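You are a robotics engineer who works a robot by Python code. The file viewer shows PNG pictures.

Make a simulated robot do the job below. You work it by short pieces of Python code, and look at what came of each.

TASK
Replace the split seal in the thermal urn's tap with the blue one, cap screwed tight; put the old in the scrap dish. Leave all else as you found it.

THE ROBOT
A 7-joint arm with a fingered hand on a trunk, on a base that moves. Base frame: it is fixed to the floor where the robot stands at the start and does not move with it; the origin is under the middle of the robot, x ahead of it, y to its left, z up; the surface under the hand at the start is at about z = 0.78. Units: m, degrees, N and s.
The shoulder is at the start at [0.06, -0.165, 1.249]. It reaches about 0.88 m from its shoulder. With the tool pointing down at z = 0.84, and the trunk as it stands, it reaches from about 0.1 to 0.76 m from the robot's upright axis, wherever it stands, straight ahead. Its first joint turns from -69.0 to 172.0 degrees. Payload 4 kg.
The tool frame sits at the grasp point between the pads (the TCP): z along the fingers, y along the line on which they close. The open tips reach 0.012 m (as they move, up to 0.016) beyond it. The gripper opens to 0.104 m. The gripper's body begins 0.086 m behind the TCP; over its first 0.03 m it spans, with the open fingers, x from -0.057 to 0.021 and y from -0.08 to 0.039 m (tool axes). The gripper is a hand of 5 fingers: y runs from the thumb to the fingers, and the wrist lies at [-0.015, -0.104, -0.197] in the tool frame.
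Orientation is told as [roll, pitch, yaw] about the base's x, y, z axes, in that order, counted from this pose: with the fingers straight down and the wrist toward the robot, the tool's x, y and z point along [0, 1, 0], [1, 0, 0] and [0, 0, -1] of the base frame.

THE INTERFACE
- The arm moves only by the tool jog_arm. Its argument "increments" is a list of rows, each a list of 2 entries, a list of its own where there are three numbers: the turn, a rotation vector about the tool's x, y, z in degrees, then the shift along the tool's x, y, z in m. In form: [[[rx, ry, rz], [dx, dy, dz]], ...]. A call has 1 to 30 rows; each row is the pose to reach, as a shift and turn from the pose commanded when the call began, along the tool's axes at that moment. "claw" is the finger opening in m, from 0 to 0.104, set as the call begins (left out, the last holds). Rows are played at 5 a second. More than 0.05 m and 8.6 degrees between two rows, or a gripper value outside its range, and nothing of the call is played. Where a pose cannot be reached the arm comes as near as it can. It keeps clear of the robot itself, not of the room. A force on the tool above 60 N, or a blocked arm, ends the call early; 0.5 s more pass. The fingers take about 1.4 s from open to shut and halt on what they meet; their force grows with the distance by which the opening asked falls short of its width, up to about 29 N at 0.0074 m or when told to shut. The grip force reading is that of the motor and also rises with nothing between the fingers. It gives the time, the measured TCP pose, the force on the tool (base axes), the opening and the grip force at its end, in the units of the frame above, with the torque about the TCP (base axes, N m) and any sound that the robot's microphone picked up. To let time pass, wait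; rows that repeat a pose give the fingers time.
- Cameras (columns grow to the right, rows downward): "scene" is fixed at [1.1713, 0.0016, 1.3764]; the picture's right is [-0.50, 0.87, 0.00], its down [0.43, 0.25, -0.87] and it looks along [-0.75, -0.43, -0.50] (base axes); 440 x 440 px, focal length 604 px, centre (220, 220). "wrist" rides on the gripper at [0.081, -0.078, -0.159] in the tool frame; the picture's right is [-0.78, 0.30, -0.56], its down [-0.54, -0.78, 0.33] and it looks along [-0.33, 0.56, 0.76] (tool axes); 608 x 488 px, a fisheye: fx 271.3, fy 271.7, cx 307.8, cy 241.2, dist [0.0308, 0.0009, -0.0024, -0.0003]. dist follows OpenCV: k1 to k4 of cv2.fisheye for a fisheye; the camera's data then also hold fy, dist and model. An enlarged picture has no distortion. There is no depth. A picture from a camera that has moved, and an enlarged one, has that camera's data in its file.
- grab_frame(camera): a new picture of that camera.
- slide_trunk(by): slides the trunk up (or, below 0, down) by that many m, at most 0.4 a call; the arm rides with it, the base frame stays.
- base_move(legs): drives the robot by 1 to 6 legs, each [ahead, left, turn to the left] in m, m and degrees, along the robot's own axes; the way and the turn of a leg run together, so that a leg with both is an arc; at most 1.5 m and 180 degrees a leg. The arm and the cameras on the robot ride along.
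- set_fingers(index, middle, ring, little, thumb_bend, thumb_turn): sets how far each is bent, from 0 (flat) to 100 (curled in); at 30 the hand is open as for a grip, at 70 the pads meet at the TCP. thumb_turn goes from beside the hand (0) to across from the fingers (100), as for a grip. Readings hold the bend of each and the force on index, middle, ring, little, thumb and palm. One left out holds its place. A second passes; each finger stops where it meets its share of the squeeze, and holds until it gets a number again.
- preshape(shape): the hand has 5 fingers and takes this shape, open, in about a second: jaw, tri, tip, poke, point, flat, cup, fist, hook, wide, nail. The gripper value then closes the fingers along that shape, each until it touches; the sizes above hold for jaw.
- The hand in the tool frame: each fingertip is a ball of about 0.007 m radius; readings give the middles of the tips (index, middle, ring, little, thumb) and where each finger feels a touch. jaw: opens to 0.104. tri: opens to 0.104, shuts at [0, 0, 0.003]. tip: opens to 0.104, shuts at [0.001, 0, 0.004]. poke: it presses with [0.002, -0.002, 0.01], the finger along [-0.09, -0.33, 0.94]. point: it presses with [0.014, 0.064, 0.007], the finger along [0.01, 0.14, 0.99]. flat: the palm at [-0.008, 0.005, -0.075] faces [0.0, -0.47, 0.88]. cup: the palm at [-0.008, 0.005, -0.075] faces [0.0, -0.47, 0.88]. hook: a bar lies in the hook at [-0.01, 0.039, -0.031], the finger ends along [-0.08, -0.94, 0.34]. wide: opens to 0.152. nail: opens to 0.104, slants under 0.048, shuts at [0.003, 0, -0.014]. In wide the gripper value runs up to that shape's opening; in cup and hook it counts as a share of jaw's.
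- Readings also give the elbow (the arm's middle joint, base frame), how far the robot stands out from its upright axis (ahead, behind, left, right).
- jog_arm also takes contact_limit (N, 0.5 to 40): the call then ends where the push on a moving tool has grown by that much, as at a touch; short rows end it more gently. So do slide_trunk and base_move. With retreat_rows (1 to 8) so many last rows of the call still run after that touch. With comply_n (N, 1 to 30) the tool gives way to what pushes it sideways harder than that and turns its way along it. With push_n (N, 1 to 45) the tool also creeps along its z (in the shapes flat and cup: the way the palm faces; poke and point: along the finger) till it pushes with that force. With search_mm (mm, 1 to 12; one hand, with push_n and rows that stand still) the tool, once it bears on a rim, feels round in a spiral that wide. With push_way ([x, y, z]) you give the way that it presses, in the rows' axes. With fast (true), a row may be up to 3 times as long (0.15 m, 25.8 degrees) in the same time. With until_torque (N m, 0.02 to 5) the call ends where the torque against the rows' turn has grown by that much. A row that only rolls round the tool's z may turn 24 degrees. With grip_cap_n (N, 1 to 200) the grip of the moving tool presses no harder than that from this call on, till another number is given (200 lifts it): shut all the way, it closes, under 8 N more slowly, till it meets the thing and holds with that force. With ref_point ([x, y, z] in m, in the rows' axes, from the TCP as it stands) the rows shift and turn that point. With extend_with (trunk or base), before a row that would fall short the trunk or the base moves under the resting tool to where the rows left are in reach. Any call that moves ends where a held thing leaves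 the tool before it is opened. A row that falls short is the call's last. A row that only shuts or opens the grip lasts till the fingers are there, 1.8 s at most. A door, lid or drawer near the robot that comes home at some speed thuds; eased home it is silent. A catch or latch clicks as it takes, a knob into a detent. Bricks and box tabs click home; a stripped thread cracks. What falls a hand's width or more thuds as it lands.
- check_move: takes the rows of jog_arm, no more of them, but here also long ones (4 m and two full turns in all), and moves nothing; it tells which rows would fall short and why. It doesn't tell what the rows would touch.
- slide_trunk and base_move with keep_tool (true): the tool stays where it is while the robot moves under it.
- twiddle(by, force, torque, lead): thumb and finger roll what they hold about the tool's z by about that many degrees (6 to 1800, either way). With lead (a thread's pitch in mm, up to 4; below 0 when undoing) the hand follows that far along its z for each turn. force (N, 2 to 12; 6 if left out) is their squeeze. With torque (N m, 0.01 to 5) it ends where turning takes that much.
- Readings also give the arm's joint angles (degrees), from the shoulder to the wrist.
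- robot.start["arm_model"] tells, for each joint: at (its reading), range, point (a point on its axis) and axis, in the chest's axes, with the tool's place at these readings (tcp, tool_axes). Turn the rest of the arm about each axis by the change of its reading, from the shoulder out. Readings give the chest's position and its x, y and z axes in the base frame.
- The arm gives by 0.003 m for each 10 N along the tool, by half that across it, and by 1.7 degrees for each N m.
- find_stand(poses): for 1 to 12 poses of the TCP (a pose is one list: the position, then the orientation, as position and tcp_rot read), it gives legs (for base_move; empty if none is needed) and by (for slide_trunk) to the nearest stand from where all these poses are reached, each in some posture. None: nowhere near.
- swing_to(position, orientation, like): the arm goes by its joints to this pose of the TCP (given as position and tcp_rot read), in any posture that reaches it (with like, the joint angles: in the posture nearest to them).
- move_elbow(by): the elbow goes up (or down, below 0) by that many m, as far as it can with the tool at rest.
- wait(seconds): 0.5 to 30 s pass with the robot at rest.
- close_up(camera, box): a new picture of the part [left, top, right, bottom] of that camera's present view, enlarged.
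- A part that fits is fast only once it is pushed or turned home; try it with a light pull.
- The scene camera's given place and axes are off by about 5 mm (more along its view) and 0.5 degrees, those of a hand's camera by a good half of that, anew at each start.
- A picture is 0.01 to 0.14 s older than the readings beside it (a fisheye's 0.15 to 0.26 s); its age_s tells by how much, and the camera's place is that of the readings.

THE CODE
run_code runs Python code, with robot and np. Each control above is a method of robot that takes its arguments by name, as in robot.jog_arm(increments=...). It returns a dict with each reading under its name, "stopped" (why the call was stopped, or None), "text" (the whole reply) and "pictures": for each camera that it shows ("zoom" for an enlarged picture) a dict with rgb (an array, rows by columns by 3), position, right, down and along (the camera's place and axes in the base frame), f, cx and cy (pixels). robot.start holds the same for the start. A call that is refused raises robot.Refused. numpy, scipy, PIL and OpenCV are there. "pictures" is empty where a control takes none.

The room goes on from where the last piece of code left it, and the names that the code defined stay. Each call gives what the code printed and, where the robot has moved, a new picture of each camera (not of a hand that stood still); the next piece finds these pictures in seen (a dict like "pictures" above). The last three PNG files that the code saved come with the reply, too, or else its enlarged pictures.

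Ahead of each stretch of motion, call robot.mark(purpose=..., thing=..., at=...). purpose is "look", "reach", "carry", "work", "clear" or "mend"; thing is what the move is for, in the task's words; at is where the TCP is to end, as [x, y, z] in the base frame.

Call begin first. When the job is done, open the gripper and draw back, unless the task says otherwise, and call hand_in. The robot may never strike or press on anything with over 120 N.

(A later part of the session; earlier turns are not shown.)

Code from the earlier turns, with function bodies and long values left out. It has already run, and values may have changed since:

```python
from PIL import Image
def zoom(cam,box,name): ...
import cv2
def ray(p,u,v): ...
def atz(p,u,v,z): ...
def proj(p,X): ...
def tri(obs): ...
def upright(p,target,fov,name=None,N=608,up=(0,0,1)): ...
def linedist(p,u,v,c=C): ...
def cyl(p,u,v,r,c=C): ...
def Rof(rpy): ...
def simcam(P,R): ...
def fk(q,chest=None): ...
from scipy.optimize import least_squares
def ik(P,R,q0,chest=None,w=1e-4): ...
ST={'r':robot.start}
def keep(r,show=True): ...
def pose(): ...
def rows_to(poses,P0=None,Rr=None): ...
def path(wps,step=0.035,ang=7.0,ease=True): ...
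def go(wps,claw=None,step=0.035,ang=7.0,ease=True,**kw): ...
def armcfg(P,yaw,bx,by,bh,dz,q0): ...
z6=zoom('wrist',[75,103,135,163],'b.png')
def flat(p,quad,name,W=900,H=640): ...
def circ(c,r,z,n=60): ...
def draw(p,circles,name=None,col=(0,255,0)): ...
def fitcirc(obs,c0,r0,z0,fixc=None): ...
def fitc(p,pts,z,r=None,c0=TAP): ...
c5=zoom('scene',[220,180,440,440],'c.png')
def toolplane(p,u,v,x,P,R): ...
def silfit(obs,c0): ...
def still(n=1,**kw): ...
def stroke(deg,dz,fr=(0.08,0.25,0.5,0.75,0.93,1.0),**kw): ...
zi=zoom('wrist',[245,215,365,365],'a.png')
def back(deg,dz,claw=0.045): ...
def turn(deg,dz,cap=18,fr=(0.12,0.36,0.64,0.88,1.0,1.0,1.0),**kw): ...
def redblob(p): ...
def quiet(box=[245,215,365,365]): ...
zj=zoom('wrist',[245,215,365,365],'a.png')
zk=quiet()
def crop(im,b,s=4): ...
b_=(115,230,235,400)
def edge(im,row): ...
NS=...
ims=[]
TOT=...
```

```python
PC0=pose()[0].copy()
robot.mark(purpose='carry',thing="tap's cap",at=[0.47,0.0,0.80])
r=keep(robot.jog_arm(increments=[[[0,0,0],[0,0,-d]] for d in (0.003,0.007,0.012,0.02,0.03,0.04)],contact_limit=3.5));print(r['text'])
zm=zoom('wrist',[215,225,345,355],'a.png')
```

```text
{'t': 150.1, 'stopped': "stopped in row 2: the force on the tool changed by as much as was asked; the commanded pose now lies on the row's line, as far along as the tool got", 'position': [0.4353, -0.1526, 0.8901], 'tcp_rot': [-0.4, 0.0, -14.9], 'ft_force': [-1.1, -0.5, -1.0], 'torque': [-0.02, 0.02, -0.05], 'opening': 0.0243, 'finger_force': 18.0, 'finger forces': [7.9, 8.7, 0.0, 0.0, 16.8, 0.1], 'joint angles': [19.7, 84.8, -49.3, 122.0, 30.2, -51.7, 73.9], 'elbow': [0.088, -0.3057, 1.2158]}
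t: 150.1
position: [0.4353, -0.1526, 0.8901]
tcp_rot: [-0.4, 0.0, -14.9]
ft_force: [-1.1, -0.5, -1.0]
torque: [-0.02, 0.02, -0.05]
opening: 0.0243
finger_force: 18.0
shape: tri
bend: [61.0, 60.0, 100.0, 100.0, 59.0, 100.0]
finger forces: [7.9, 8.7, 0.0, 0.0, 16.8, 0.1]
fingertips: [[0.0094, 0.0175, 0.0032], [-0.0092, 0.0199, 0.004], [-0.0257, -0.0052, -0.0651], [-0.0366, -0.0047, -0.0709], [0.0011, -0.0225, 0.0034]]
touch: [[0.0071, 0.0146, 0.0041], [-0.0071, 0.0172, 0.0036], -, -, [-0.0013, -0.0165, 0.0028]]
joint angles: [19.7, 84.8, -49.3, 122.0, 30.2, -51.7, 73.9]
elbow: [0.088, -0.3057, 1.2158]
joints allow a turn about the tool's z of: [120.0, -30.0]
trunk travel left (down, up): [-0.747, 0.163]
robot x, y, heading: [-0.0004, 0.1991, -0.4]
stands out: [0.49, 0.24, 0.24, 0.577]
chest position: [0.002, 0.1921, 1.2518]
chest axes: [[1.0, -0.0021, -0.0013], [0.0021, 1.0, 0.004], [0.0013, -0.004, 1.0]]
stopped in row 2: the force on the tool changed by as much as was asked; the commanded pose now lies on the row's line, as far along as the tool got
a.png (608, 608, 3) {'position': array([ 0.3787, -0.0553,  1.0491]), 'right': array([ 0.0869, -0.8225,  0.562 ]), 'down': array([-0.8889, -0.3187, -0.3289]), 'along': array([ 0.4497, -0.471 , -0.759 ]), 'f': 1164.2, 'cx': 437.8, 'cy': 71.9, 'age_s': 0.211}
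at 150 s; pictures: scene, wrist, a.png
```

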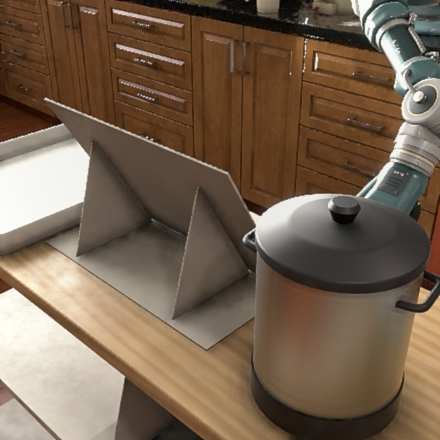

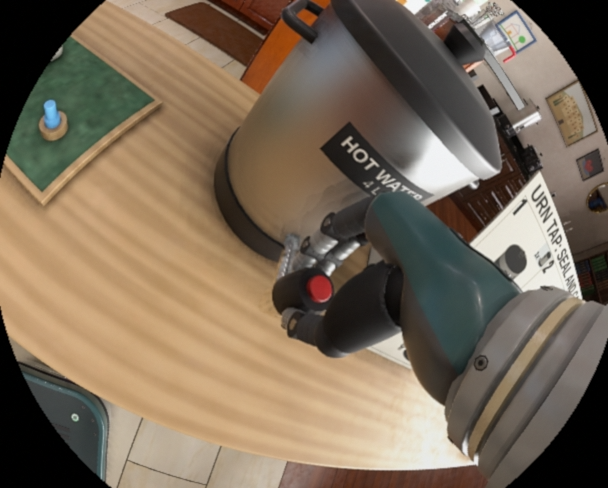

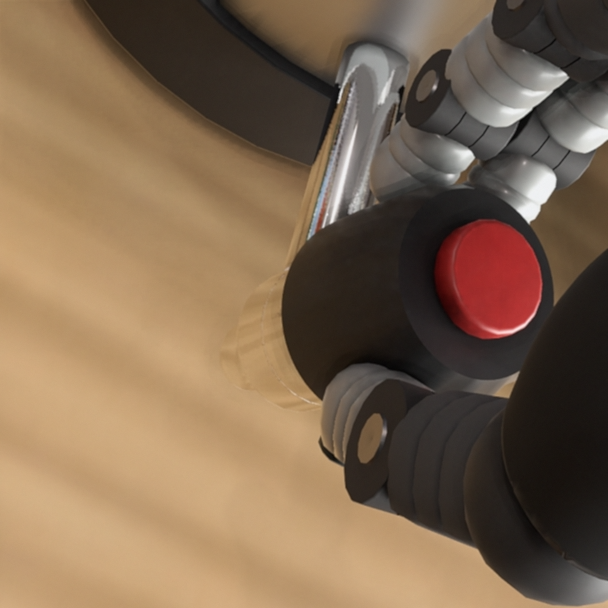

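```python
robot.mark(purpose='work',thing="tap's cap",at=[0.433,-0.152,0.889])
ims=[]
for k in range(3):
    back(70,0.0015 if k==0 else 0.003,claw=0.042)
    r=turn(-70,-0.0032,fr=(0.12,0.38,0.68,0.91,1.0,1.0,1.0),until_torque=0.6);TOT+=70
    z=quiet();ims.append(z['rgb']);print(TOT,redblob(z))
    if r['stopped'] or r['mean force'][2]>-1.1 or np.hypot(*r['mean force'][:2])>4:break
Image.fromarray(np.hstack(ims)).save('a.png')
```

```text
{'t': 155.1, 'stopped': None, 'position': [0.4324, -0.151, 0.8893], 'tcp_rot': [0.0, 0.0, -15.1], 'mean force': [-0.77, -0.09, -5.87], 'torque': [0.01, -0.01, 0.0], 'opening': 0.0235, 'finger forces': [7.6, 7.6, 0.1, 0.1, 16.0, 0.0]} [[0.0098, 0.0192, 0.0037], [-0.0089, 0.0207, 0.0037], [-0.0001, -0.0213, 0.0026]] []
824 (array([366.7, 277. ]), np.int32(7457))
{'t': 160.6, 'stopped': None, 'position': [0.4329, -0.1519, 0.889], 'tcp_rot': [0.0, -0.2, -14.8], 'mean force': [-0.38, -1.92, -4.26], 'torque': [0.04, 0.0, -0.03], 'opening': 0.0254, 'finger forces': [6.7, 8.7, 0.1, 0.1, 16.2, 0.0]} [[0.0095, 0.0193, 0.0038], [-0.009, 0.0202, 0.0042], [0.0004, -0.0211, 0.0028]] []
894 (array([366.8, 278. ]), np.int32(7493))
{'t': 165.7, 'stopped': None, 'position': [0.4333, -0.1522, 0.89], 'tcp_rot': [-0.1, 0.0, -15.0], 'mean force': [-1.28, 1.11, -3.32], 'torque': [0.01, 0.03, -0.03], 'opening': 0.0249, 'finger forces': [8.2, 6.9, 0.1, 0.0, 16.4, 0.0]} [[0.0092, 0.0187, 0.0041], [-0.0086, 0.02, 0.0037], [-0.0001, -0.0206, 0.0028]] []
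964 (array([367.7, 277.4]), np.int32(7522))
at 166 s; pictures: scene, wrist, a.png
```

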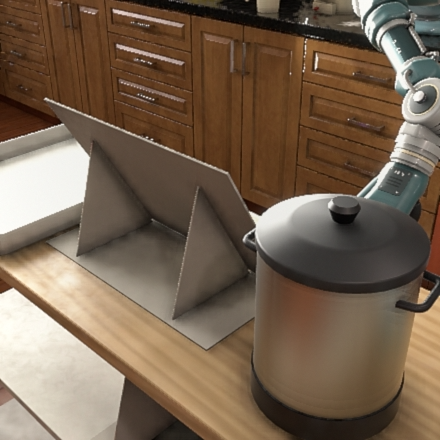

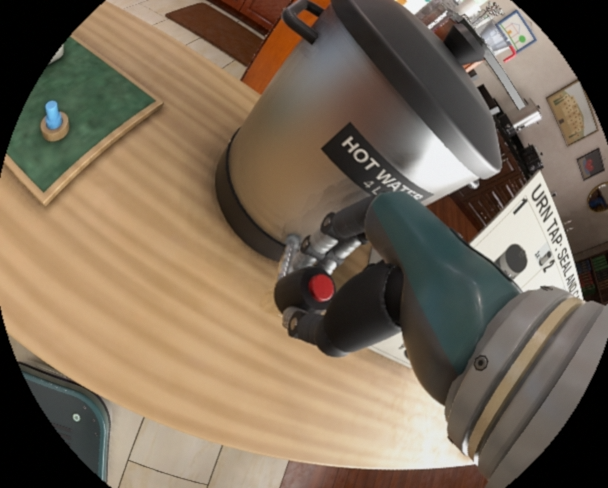

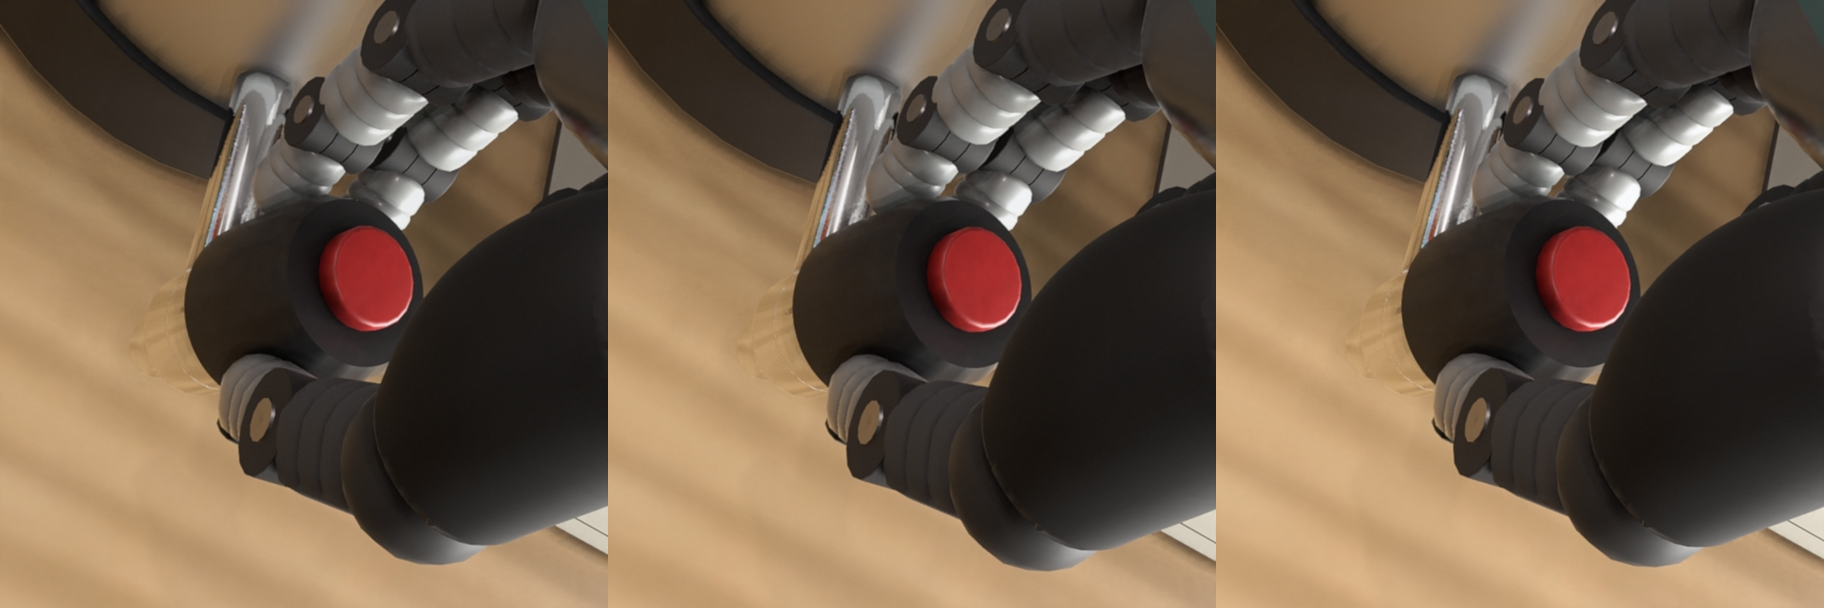

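```python
Image.fromarray(np.hstack([crop(im,(115,230,235,400)) for im in ims]+[crop(zi['rgb'],b_)])).save('a.png')
zn=zoom('wrist',[255,260,315,320],'b.png')
c7=zoom('scene',[220,180,440,440],'c.png')
Image.fromarray(np.hstack([c5['rgb'],c7['rgb']])).save('c.png')
```

```text
b.png (608, 608, 3) {'position': array([ 0.3783, -0.0545,  1.0499]), 'right': array([ 0.0846, -0.825 ,  0.5586]), 'down': array([-0.8881, -0.3166, -0.3332]), 'along': array([ 0.4518, -0.468 , -0.7595]), 'f': 2268.1, 'cx': 502.0, 'cy': -116.5, 'age_s': 0.209}
c.png (440, 440, 3) {'position': array([1.1713, 0.0016, 1.3764]), 'right': array([-0.4952,  0.8688,  0.    ]), 'down': array([ 0.4309,  0.2456, -0.8683]), 'along': array([-0.7544, -0.43  , -0.496 ]), 'f': 1022.9, 'cx': 67.7, 'cy': 67.7, 'age_s': 0.088}
at 166 s; pictures: a.png, b.png, c.png
```

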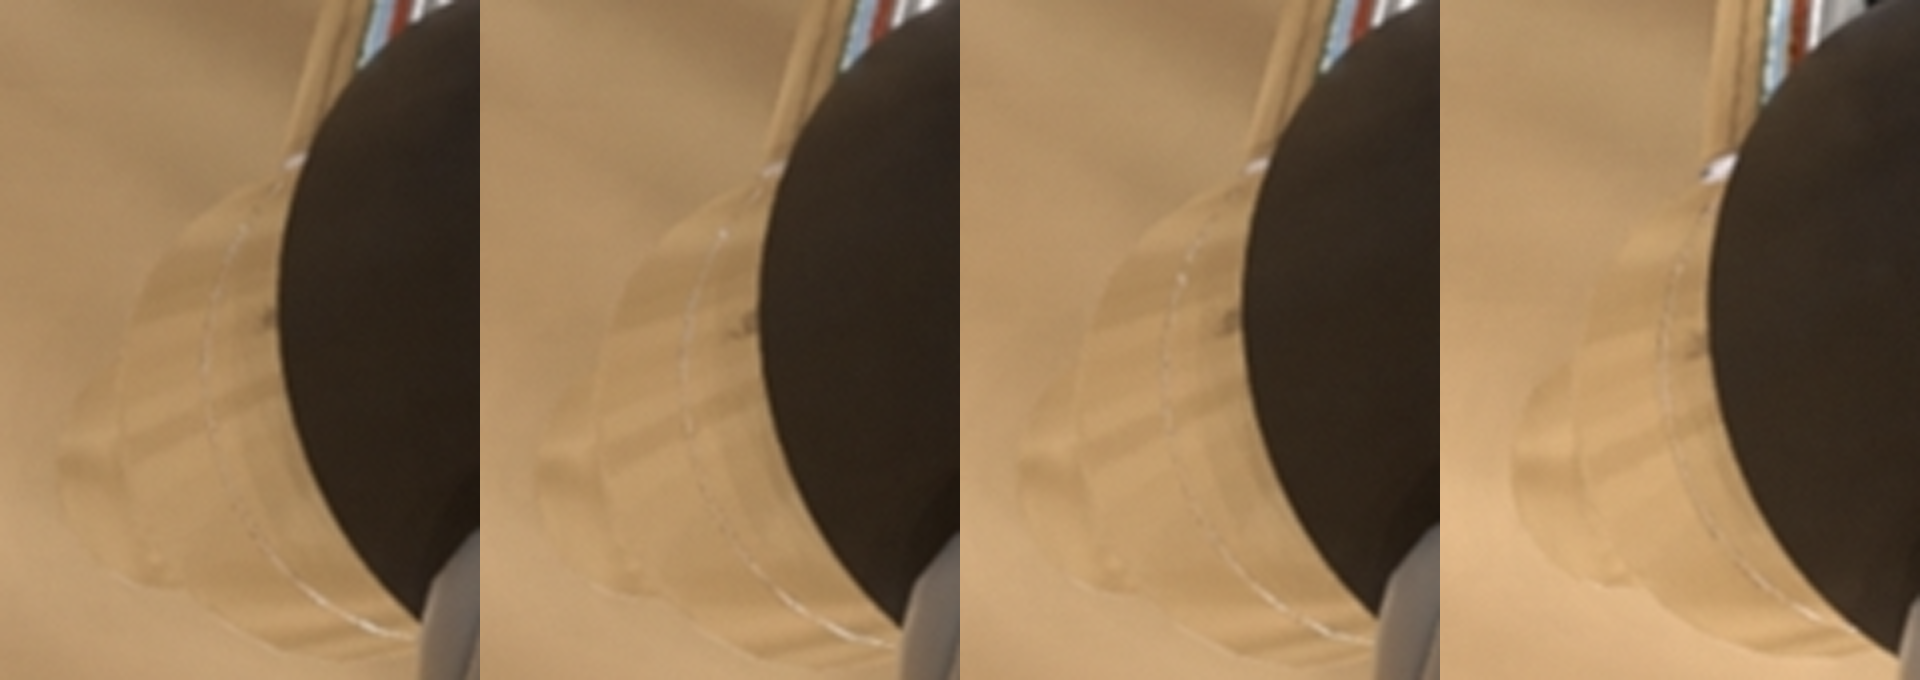

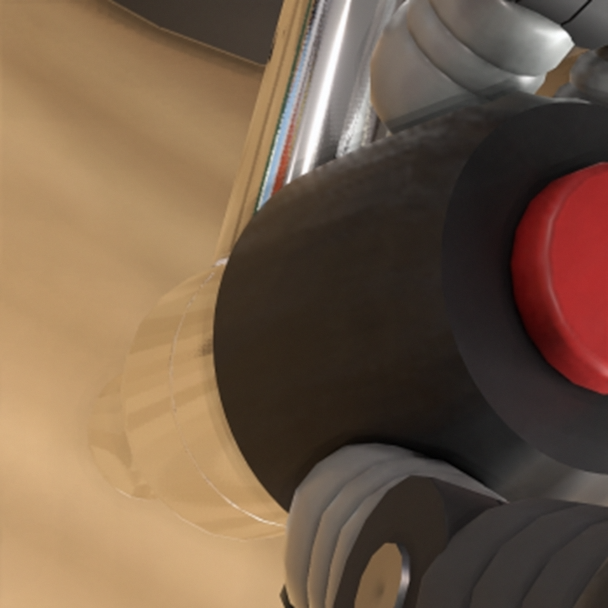

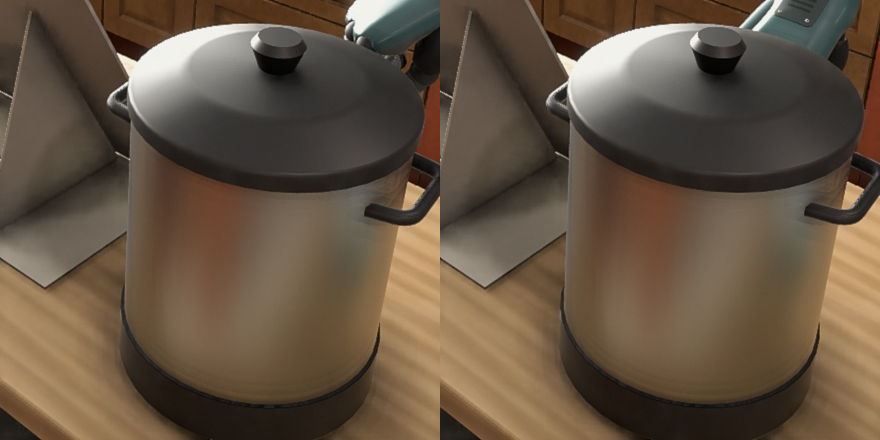

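```python
ims=[]
for k in range(5):
    back(70,0.003,claw=0.042)
    r=turn(-70,-0.0032,fr=(0.12,0.38,0.68,0.91,1.0,1.0,1.0),until_torque=0.6);TOT+=70
    z=quiet();ims.append(z['rgb']);print(TOT,redblob(z))
    if r['stopped'] or r['mean force'][2]>-1.1 or np.hypot(*r['mean force'][:2])>4:break
Image.fromarray(np.hstack([crop(im,(115,230,235,400),3) for im in ims])).save('a.png')
```

```text
{'t': 171.4, 'stopped': None, 'position': [0.4303, -0.152, 0.8902], 'tcp_rot': [-0.1, 0.2, -14.8], 'mean force': [-3.21, 1.54, -3.62], 'torque': [0.01, 0.0, -0.02], 'opening': 0.0272, 'finger forces': [6.3, 7.1, 0.1, 0.0, 16.8, 0.0]} [[0.0096, 0.0211, 0.0042], [-0.0088, 0.0226, 0.0031], [0.001, -0.0188, 0.0035]] []
1034 (array([367.1, 268.2]), np.int32(7383))
{'t': 176.5, 'stopped': None, 'position': [0.4333, -0.1522, 0.8934], 'tcp_rot': [-0.4, 0.0, -14.9], 'mean force': [-0.03, 0.18, 0.17], 'torque': [-0.01, 0.01, 0.05], 'opening': 0.0279, 'finger forces': [5.3, 5.6, 0.0, 0.0, 10.6, 0.0]} [[0.0088, 0.0217, 0.0045], [-0.0085, 0.0224, 0.0042], [0.0001, -0.0203, 0.0031]] []
1104 (array([370., 273.]), np.int32(7432))
at 177 s; pictures: scene, wrist, a.png
```

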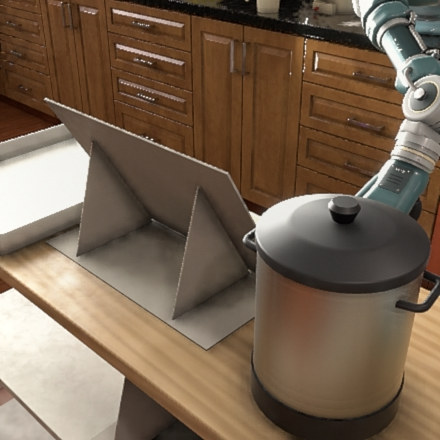

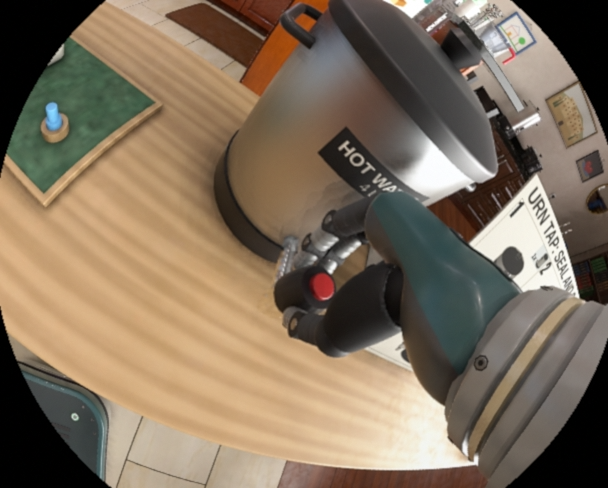

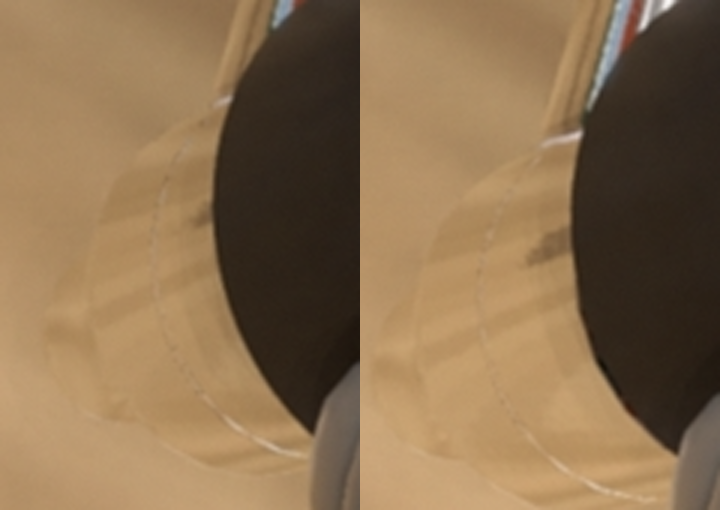

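```python
robot.mark(purpose='carry',thing="tap's cap",at=[0.45,0.0,0.80])
ZF=quiet();PF,RF=pose()
r=keep(robot.jog_arm(increments=[[[0,0,0],[0,0,-d]] for d in (0.004,0.009,0.014,0.019,0.024,0.029,0.034,0.04,0.045)],contact_limit=3.5));print(r['text'])
zm=zoom('wrist',[215,235,345,365],'a.png')
zo=zoom('wrist',[235,275,305,345],'b.png')
```

```text
{'t': 178.9, 'stopped': None, 'position': [0.4327, -0.1531, 0.9368], 'tcp_rot': [-0.4, -0.1, -14.9], 'ft_force': [-0.6, 0.2, -0.2], 'torque': [0.0, 0.0, 0.0], 'opening': 0.0281, 'finger_force': 12.6, 'finger forces': [5.4, 5.6, 0.0, 0.1, 10.3, 0.0], 'joint angles': [14.0, 89.1, -37.6, 125.9, 37.5, -54.1, 71.1], 'elbow': [0.0808, -0.3076, 1.2406]}
t: 178.9
position: [0.4327, -0.1531, 0.9368]
tcp_rot: [-0.4, -0.1, -14.9]
ft_force: [-0.6, 0.2, -0.2]
torque: [0.0, 0.0, 0.0]
opening: 0.0281
finger_force: 12.6
shape: tri
bend: [59.0, 59.0, 100.0, 100.0, 60.0, 100.0]
finger forces: [5.4, 5.6, 0.0, 0.1, 10.3, 0.0]
fingertips: [[0.0088, 0.0217, 0.0045], [-0.0085, 0.0224, 0.0042], [-0.0254, -0.0042, -0.065], [-0.037, -0.0055, -0.0715], [0.0001, -0.0203, 0.0031]]
touch: [[0.007, 0.0165, 0.0046], [-0.0079, 0.0179, 0.0047], -, -, [-0.0018, -0.0151, 0.0031]]
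joint angles: [14.0, 89.1, -37.6, 125.9, 37.5, -54.1, 71.1]
elbow: [0.0808, -0.3076, 1.2406]
joints allow a turn about the tool's z of: [110.0, -30.0]
trunk travel left (down, up): [-0.75, 0.16]
robot x, y, heading: [-0.0004, 0.1991, -0.4]
stands out: [0.491, 0.24, 0.24, 0.577]
chest position: [0.0007, 0.1921, 1.2546]
chest axes: [[1.0, -0.0017, -0.0012], [0.0017, 1.0, 0.0038], [0.0012, -0.0038, 1.0]]
a.png (608, 608, 3) {'position': array([ 0.3792, -0.0537,  1.096 ]), 'right': array([ 0.0871, -0.8218,  0.5631]), 'down': array([-0.8877, -0.3205, -0.3305]), 'along': array([ 0.4521, -0.471 , -0.7575]), 'f': 1147.9, 'cx': 437.3, 'cy': 26.9, 'age_s': 0.192}
b.png (608, 608, 3) {'position': array([ 0.3792, -0.0537,  1.096 ]), 'right': array([ 0.0871, -0.8218,  0.5631]), 'down': array([-0.8877, -0.3205, -0.3305]), 'along': array([ 0.4521, -0.471 , -0.7575]), 'f': 2135.6, 'cx': 621.7, 'cy': -266.7, 'age_s': 0.192}
at 179 s; pictures: scene, wrist, a.png, b.png
```

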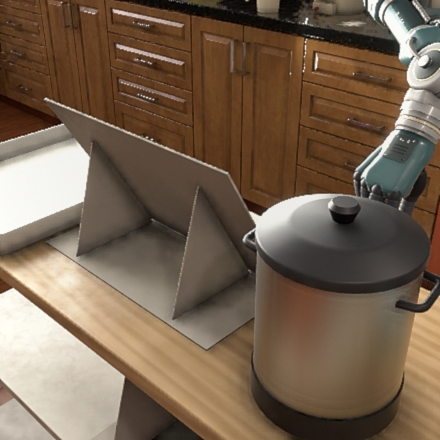

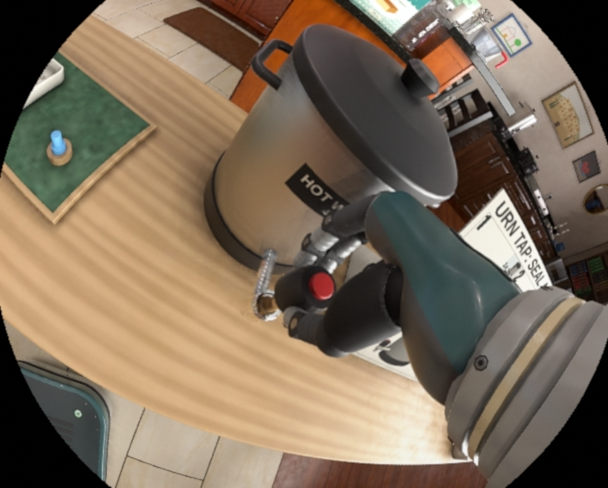

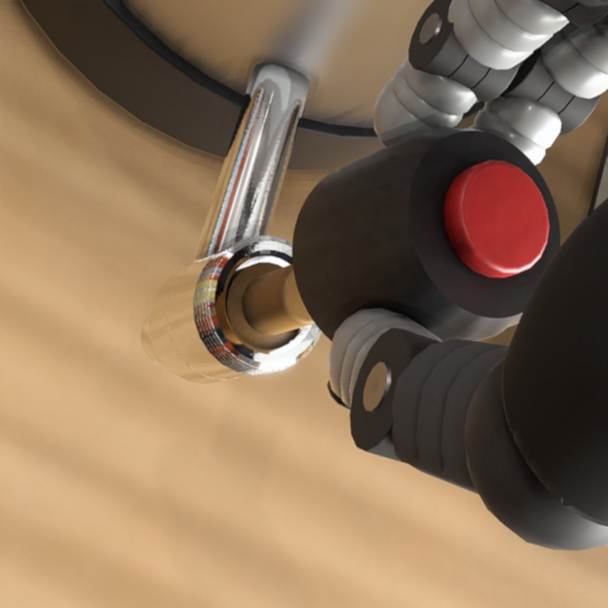

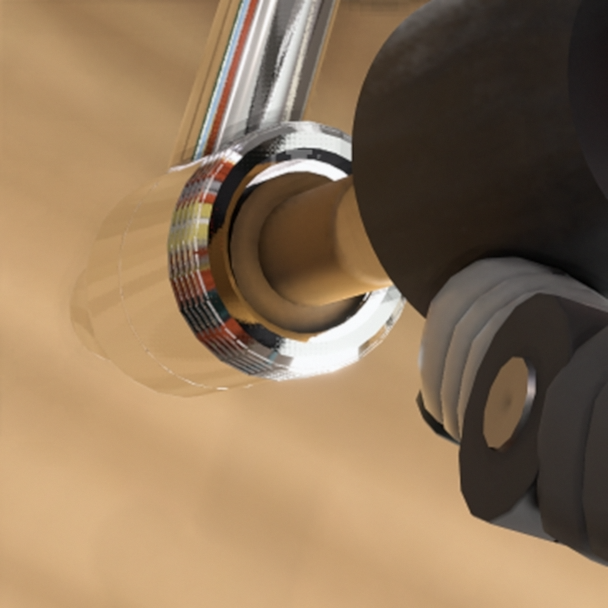

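```python
CAPP=np.array([0.45,0.0])
wp=[([0.431,-0.085,0.925],[0,0,-18]),([0.447,-0.008,0.855],[0,0,-24]),([0.45,0.0,0.812],[0,0,-25])]
t=robot.check_move(increments=path(wp))['text'];print(t)
if 'every row' in t:
    r=go(wp)
    r=keep(robot.jog_arm(increments=[[[0,0,0],[0,0,d]] for d in (0.004,0.007,0.01,0.0125,0.015,0.0175,0.02)],contact_limit=2.0));print(r['text'])
    zp=zoom('wrist',[245,215,365,365],'a.png');print(redblob(zp))
```

```text
every row is in reach
fingertips at the last pose, as now bent (base frame): [[0.474, 0.0, 0.809], [0.467, -0.017, 0.809], [0.437, -0.02, 0.878], [0.431, -0.031, 0.884], [0.432, 0.01, 0.81]]
{'t': 181.2, 'stopped': None, 'position': [0.4496, 0.0016, 0.8135], 'tcp_rot': [0.1, 0.2, -25.0], 'ft_force': [0.1, 0.0, 0.8], 'torque': [0.02, -0.03, 0.03], 'opening': 0.0281, 'finger_force': 12.5, 'finger forces': [5.2, 5.6, 0.0, 0.1, 10.2, 0.0], 'joint angles': [18.6, 48.9, -51.6, 117.6, 7.6, -81.8, 81.9], 'elbow': [0.1495, -0.2175, 1.0354]}
{'t': 182.9, 'stopped': "stopped in row 6: the force on the tool changed by as much as was asked; the commanded pose now lies on the row's line, as far along as the tool got", 'position': [0.4506, 0.0014, 0.7999], 'tcp_rot': [0.2, 0.2, -25.0], 'ft_force': [0.4, -0.3, -0.1], 'torque': [-0.01, 0.02, 0.01], 'opening': 0.0286, 'finger_force': 14.3, 'finger forces': [6.8, 6.7, 0.0, 0.0, 12.1, 0.0], 'joint angles': [18.1, 48.0, -51.9, 115.4, 6.5, -80.0, 82.0], 'elbow': [0.147, -0.2127, 1.0323]}
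t: 182.9
position: [0.4506, 0.0014, 0.7999]
tcp_rot: [0.2, 0.2, -25.0]
ft_force: [0.4, -0.3, -0.1]
torque: [-0.01, 0.02, 0.01]
opening: 0.0286
finger_force: 14.3
shape: tri
bend: [60.0, 59.0, 100.0, 100.0, 60.0, 100.0]
finger forces: [6.8, 6.7, 0.0, 0.0, 12.1, 0.0]
fingertips: [[0.0079, 0.0198, 0.0046], [-0.009, 0.0217, 0.0029], [-0.0254, -0.0042, -0.065], [-0.037, -0.0055, -0.0715], [-0.0017, -0.0212, 0.0029]]
touch: [[0.0068, 0.0161, 0.0036], [-0.0088, 0.0189, 0.0036], -, -, [-0.0021, -0.0162, 0.003]]
joint angles: [18.1, 48.0, -51.9, 115.4, 6.5, -80.0, 82.0]
elbow: [0.147, -0.2127, 1.0323]
joints allow a turn about the tool's z of: [50.0, -70.0]
trunk travel left (down, up): [-0.749, 0.161]
robot x, y, heading: [-0.0003, 0.1991, -0.4]
stands out: [0.506, 0.24, 0.24, 0.488]
chest position: [0.0019, 0.1928, 1.2535]
chest axes: [[1.0, -0.0017, -0.0016], [0.0017, 1.0, 0.0028], [0.0016, -0.0028, 1.0]]
stopped in row 6: the force on the tool changed by as much as was asked; the commanded pose now lies on the row's line, as far along as the tool got
a.png (608, 608, 3) {'position': array([0.4154, 0.1071, 0.9593]), 'right': array([-0.0567, -0.8303,  0.5545]), 'down': array([-0.9313, -0.1563, -0.3291]), 'along': array([ 0.3599, -0.535 , -0.7644]), 'f': 1023.8, 'cx': 315.7, 'cy': 100.6, 'age_s': 0.195}
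(array([372.3, 273.6]), np.int32(7286))
at 183 s; pictures: scene, wrist, a.png
```

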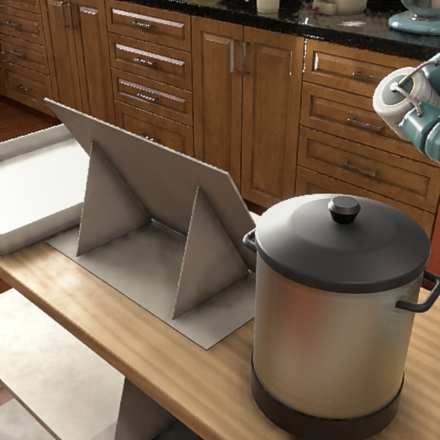

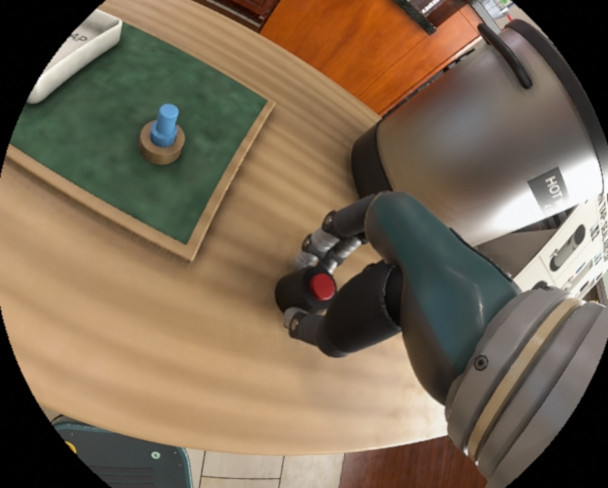

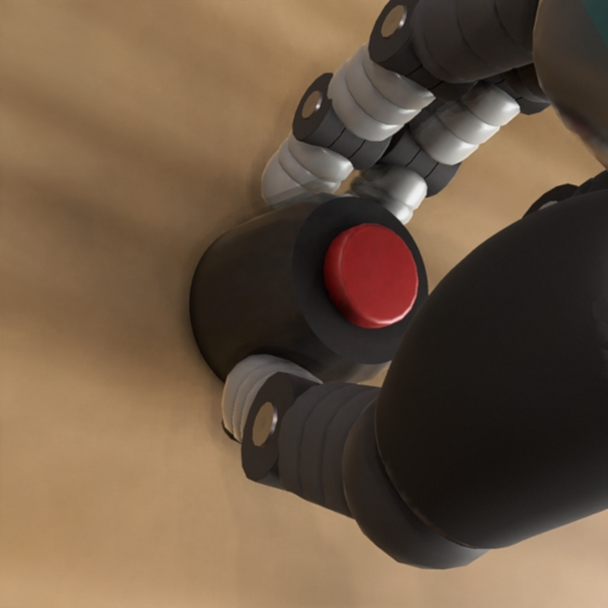

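```python
PCAP,RCAP=pose()
zq=zoom('wrist',[125,92,205,172],'b.png')
TAP=np.array([0.4335,-0.1527])
def axfit(p,pts,c,r0,z0):
    s=least_squares(lambda x:[np.linalg.norm(atz(p,u,v,x[1])[:2]-c)-x[0] for u,v in pts],[r0,z0],x_scale=0.001);return s.x,np.abs(s.fun).max().round(4)
rim=[(208,235),(225,175),(260,138),(305,121),(345,135),(215,285),(245,340),(290,372),(345,368),(390,335)]
print('rim',axfit(zo,rim,TAP,0.014,0.875),fitc(zo,rim,0.875,None,TAP))
sh=[(231,240),(245,200),(280,176),(315,173),(243,290),(275,322),(310,334),(345,322)]
print('shoulder',axfit(zo,sh,TAP,0.009,0.872),fitc(zo,sh,0.872,None,TAP))
stb=[(259,245),(272,212),(268,280),(290,300),(315,305)]
print('stem base',axfit(zo,stb,TAP,0.006,0.872))
stt=[(335,225),(345,195),(342,258),(360,280)]
print('stem top',axfit(zo,stt,TAP,0.006,0.89))
robot.mark(purpose='clear',thing="tap's cap",at=[0.45,0.0,0.85])
r=keep(robot.jog_arm(increments=[[[0,0,0],[0,0,0]]],claw=0.045))
robot.mark(purpose='reach',thing='old split seal',at=[TAP[0],TAP[1],0.888])
wp=[([0.449,0.0,0.845],[0,0,-28]),([0.432,-0.07,0.915],[0,0,-52]),([TAP[0],TAP[1],0.928],[0,0,-75])]
t=robot.check_move(increments=path(wp))['text'];print(t)
if 'every row' in t:
    r=go(wp)
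    r=keep(robot.preshape(shape='tip'))
    zr=zoom('wrist',[240,265,310,335],'a.png')
```

```text
b.png (608, 608, 3) {'position': array([0.4154, 0.1071, 0.9593]), 'right': array([-0.0567, -0.8303,  0.5545]), 'down': array([-0.9313, -0.1563, -0.3291]), 'along': array([ 0.3599, -0.535 , -0.7644]), 'f': 1269.8, 'cx': 1121.9, 'cy': 933.8, 'age_s': 0.195}
rim (array([0.013 , 0.8829]), np.float64(0.0022)) (array([ 0.4338, -0.1576,  0.0136]), np.float64(0.0005))
shoulder (array([0.0087, 0.8798]), np.float64(0.0023)) (array([ 0.4337, -0.1576,  0.0091]), np.float64(0.0003))
stem base (array([0.0101, 0.8908]), np.float64(0.0017))
stem top (array([0.1129, 1.096 ]), np.float64(0.0))
{'t': 184.4, 'stopped': None, 'position': [0.4505, 0.0013, 0.8001], 'tcp_rot': [0.2, 0.2, -25.0], 'ft_force': [0.2, -0.3, -0.2], 'torque': [-0.03, 0.0, -0.04], 'opening': 0.0455, 'finger_force': 0.1, 'finger forces': [0.1, 0.0, 0.1, 0.0, 0.0, 0.1], 'joint angles': [18.1, 48.1, -51.9, 115.4, 6.5, -80.0, 82.0], 'elbow': [0.1449, -0.2058, 1.029]}
every row is in reach
fingertips at the last pose, as now bent (base frame): [[0.449, -0.179, 0.924], [0.433, -0.184, 0.924], [0.408, -0.152, 0.985], [0.396, -0.155, 0.991], [0.426, -0.124, 0.925]]
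{'t': 186.7, 'stopped': None, 'position': [0.4331, -0.1527, 0.9297], 'tcp_rot': [0.3, 0.2, -75.0], 'ft_force': [0.1, -0.3, -0.7], 'torque': [-0.02, 0.02, 0.0], 'opening': 0.0457, 'finger_force': 0.1, 'finger forces': [0.0, 0.1, 0.1, 0.0, 0.1, 0.1], 'joint angles': [18.6, 56.2, -27.3, 120.6, 23.1, -114.5, 104.2], 'elbow': [0.1396, -0.2457, 1.0734]}
{'t': 187.6, 'stopped': None, 'position': [0.433, -0.1509, 0.9289], 'tcp_rot': [0.2, 0.1, -74.9], 'ft_force': [-0.1, 0.7, -0.1], 'torque': [0.0, 0.02, 0.01], 'opening': 0.0949, 'finger_force': 0.0, 'finger forces': [0.1, 0.0, 0.0, 0.0, 0.0, 0.0], 'joint angles': [18.7, 56.2, -27.4, 120.7, 23.0, -114.6, 104.1], 'elbow': [0.1396, -0.2457, 1.0734]}
a.png (608, 608, 3) {'position': array([ 0.4903, -0.057 ,  1.0886]), 'right': array([-0.6745, -0.4885,  0.5535]), 'down': array([-0.717 ,  0.6121, -0.3334]), 'along': array([-0.176 , -0.6217, -0.7632]), 'f': 2188.9, 'cx': 584.6, 'cy': -192.4, 'age_s': 0.196}
at 188 s; pictures: scene, wrist, b.png, a.png
```

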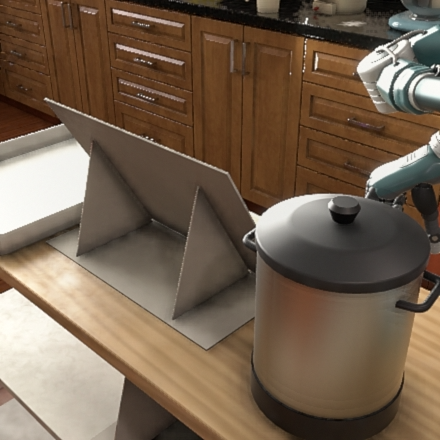

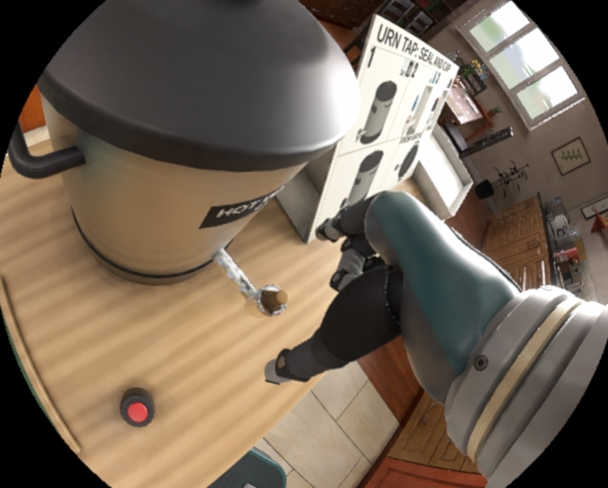

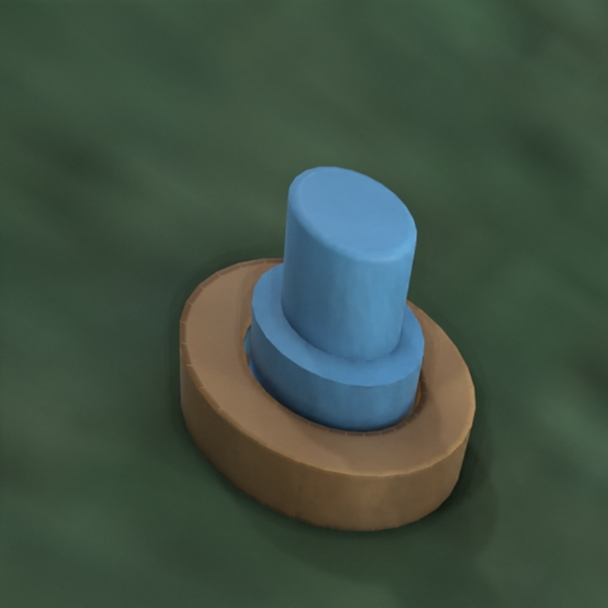

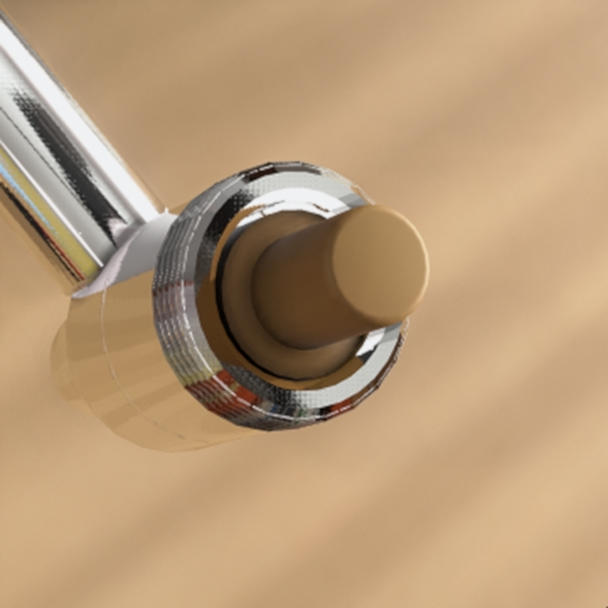

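```python
rim2=[(184,290),(200,235),(240,185),(295,165),(350,185),(405,330),(370,390),(305,418),(245,400),(200,350)]
sh2=[(222,290),(235,240),(270,215),(300,211),(240,345),(290,378),(335,372),(360,345)]
stt2=[(333,255),(345,217),(370,205),(405,219),(429,268),(420,305),(392,325),(355,308)]
stb2=[(252,290),(260,258),(262,320),(285,343),(310,348)]
xr,e=fitcirc([(zo,rim),(zr,rim2)],TAP,0.0135,0.878);print('rim',xr,e)
xs,e=fitcirc([(zo,sh),(zr,sh2)],TAP,0.009,0.875);print('shoulder',xs,e)
xt,e=fitcirc([(zo,stt),(zr,stt2)],TAP,0.006,0.895);print('stem top',xt,e)
for z in (0.892,0.895,0.898):print(z,fitc(zr,stt2,z,None,TAP))
for z in (0.874,0.877,0.88):print(z,fitc(zr,rim2,z,None,TAP),fitc(zr,sh2,z-0.003,None,TAP))
# blue seal
zs=zm
bt=[(289,195),(300,175),(330,167),(375,180),(405,205),(416,235),(400,257),(375,260),(330,245),(300,220)]
bt6=[(307,265),(320,253),(345,256),(362,269),(366,283),(350,289),(325,284)]
xb,e=fitcirc([(zq,bt),(z6,bt6)],[0.55,0.12],0.006,0.825);print('blue top',xb,e)
bs=[(252,305),(262,275),(275,345),(320,376),(370,387),(410,375),(424,345),(412,312)]
print('blue shoulder',axfit(zq,bs,xb[:2],0.009,0.81))
hr=[(180,335),(200,285),(260,259),(205,395),(290,455),(380,476),(445,460),(475,405),(450,340)]
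print('holder top',axfit(zq,hr,xb[:2],0.016,0.8))
hb=[(182,405),(215,465),(290,515),(365,531),(420,520),(455,485)]
print('holder bottom',axfit(zq,hb,xb[:2],0.016,0.79))
```

```text
rim [ 0.433  -0.1556  0.0132  0.8779] 0.000681257582616019
shoulder [ 0.4326 -0.1555  0.0089  0.8764] 0.0003132578961329204
stem top [ 0.4323 -0.1561  0.0057  0.8935] 0.00042831982852329937
0.892 (array([ 0.4319, -0.1568,  0.0058]), np.float64(0.0004))
0.895 (array([ 0.4328, -0.1553,  0.0057]), np.float64(0.0004))
0.898 (array([ 0.4336, -0.1537,  0.0056]), np.float64(0.0004))
0.874 (array([ 0.432 , -0.157 ,  0.0133]), np.float64(0.0004)) (array([ 0.4312, -0.158 ,  0.0092]), np.float64(0.0002))
0.877 (array([ 0.4328, -0.1556,  0.0132]), np.float64(0.0004)) (array([ 0.432 , -0.1566,  0.009 ]), np.float64(0.0002))
0.88 (array([ 0.4337, -0.1542,  0.013 ]), np.float64(0.0004)) (array([ 0.4328, -0.1552,  0.0089]), np.float64(0.0002))
blue top [0.5459 0.1153 0.006  0.8309] 0.001159021331171831
blue shoulder (array([0.009 , 0.8128]), np.float64(0.0004))
holder top (array([0.0158, 0.8048]), np.float64(0.0005))
holder bottom (array([0.0159, 0.7929]), np.float64(0.0005))
at 188 s; pictures: none, as the robot has not moved
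```

```python
TAP=np.array([0.4328,-0.1553])
r=go([([TAP[0],TAP[1],0.8915],[0,0,-75])],claw=0.028,step=0.008);print(r['fingertips'])
BOX=[270,245,350,325]
zt=zoom('wrist',BOX,'a.png')
def drawtips(p,im):
    P,R=pose()
    for i in (0,4):
        X=P+R@np.array(ST['r']['fingertips'][i]);u=proj(p,X);cv2.circle(im,(int(u[0]),int(u[1])),int(p['f']*0.007/np.linalg.norm(X-p['position'])),(255,0,0),1)
    return im
Image.fromarray(drawtips(zt,draw(zt,[(TAP,0.0058,0.894),(TAP,0.0132,0.878)]))).save('a.png')
```

```text
{'t': 191.7, 'stopped': None, 'position': [0.4343, -0.1574, 0.8907], 'tcp_rot': [-0.5, 0.0, -74.9], 'ft_force': [-0.3, 0.5, 0.0], 'torque': [-0.01, -0.02, 0.04], 'opening': 0.0296, 'finger_force': 0.0, 'finger forces': [0.1, 0.0, 0.0, 0.0, 0.0, 0.0], 'joint angles': [15.8, 55.0, -29.1, 116.7, 19.8, -109.6, 104.7], 'elbow': [0.1328, -0.2435, 1.0634]}
[[-0.0001, 0.0201, 0.0044], [-0.0087, -0.0042, -0.0474], [-0.025, -0.0074, -0.0547], [-0.0373, -0.0078, -0.0619], [0.0, -0.0207, 0.0018]]
a.png (608, 608, 3) {'position': array([ 0.4924, -0.0607,  1.0495]), 'right': array([-0.6681, -0.4882,  0.5616]), 'down': array([-0.7212,  0.6103, -0.3276]), 'along': array([-0.1828, -0.6239, -0.7598]), 'f': 1984.2, 'cx': 286.9, 'cy': -27.7, 'age_s': 0.189}
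at 192 s; pictures: scene, wrist, a.png
```

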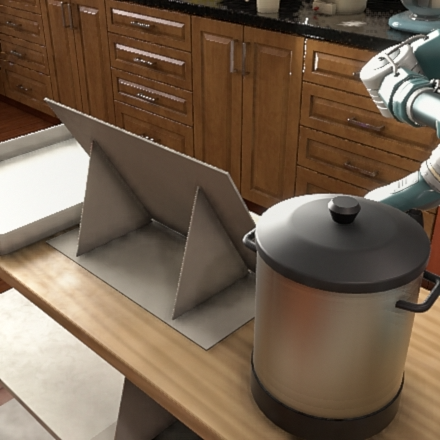

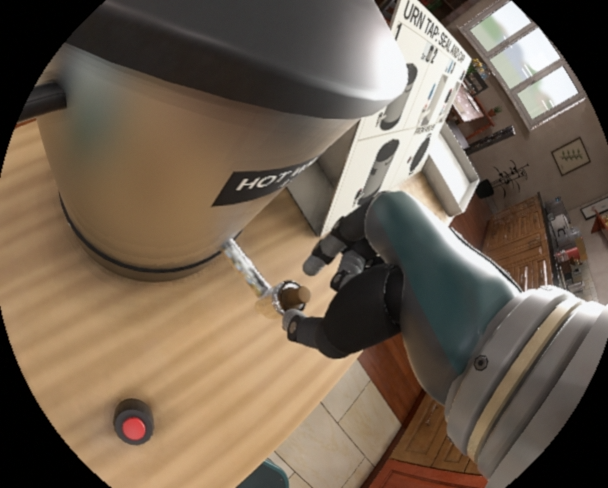

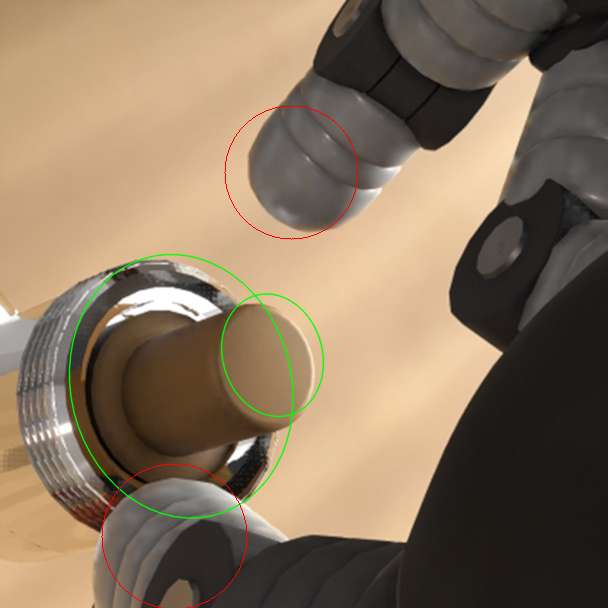

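```python
r=keep(robot.jog_arm(increments=[[[0,0,0],[0.0005,-0.003,0]]],claw=0.02))
r=still(1,claw=0.0,grip_cap_n=10);print(r['fingertips'],r.get('touch'),r.get('mean force'))
ZG=zoom('wrist',BOX,'a.png');PG,RG=pose()
```

```text
{'t': 192.4, 'stopped': None, 'position': [0.4334, -0.1555, 0.8899], 'tcp_rot': [-0.5, 0.0, -74.9], 'ft_force': [0.5, 0.3, 0.2], 'torque': [0.02, 0.04, 0.0], 'opening': 0.0212, 'finger_force': 14.7, 'finger forces': [2.9, 0.0, 0.0, 0.0, 2.7, 0.1], 'joint angles': [15.8, 54.8, -29.3, 117.1, 19.7, -110.0, 104.9], 'elbow': [0.1331, -0.2377, 1.0621]}
{'t': 193.1, 'stopped': None, 'position': [0.4335, -0.1555, 0.8901], 'tcp_rot': [-0.3, 0.0, -74.9], 'ft_force': [0.7, 0.5, 0.1], 'torque': [0.0, 0.0, 0.0], 'opening': 0.0161, 'finger_force': 9.6, 'finger forces': [6.3, 0.0, 0.0, 0.0, 6.5, 0.0], 'joint angles': [15.8, 54.8, -29.3, 117.1, 19.7, -110.0, 104.9], 'elbow': [0.1331, -0.2377, 1.0621]}
[[0.0008, 0.0109, 0.0031], [-0.0081, -0.0051, -0.0555], [-0.025, -0.0065, -0.063], [-0.0367, -0.0071, -0.0688], [0.0001, -0.012, 0.0013]] [[0.0004, 0.0058, 0.0039], None, None, None, [-0.0006, -0.0057, 0.0023]] [-0.02, 0.06, 0.11]
a.png (608, 608, 3) {'position': array([ 0.4924, -0.0583,  1.0511]), 'right': array([-0.6695, -0.4852,  0.5624]), 'down': array([-0.72  ,  0.6102, -0.3305]), 'along': array([-0.1828, -0.6262, -0.7579]), 'f': 1984.2, 'cx': 286.9, 'cy': -27.7, 'age_s': 0.196}
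at 193 s; pictures: scene, wrist, a.png
```

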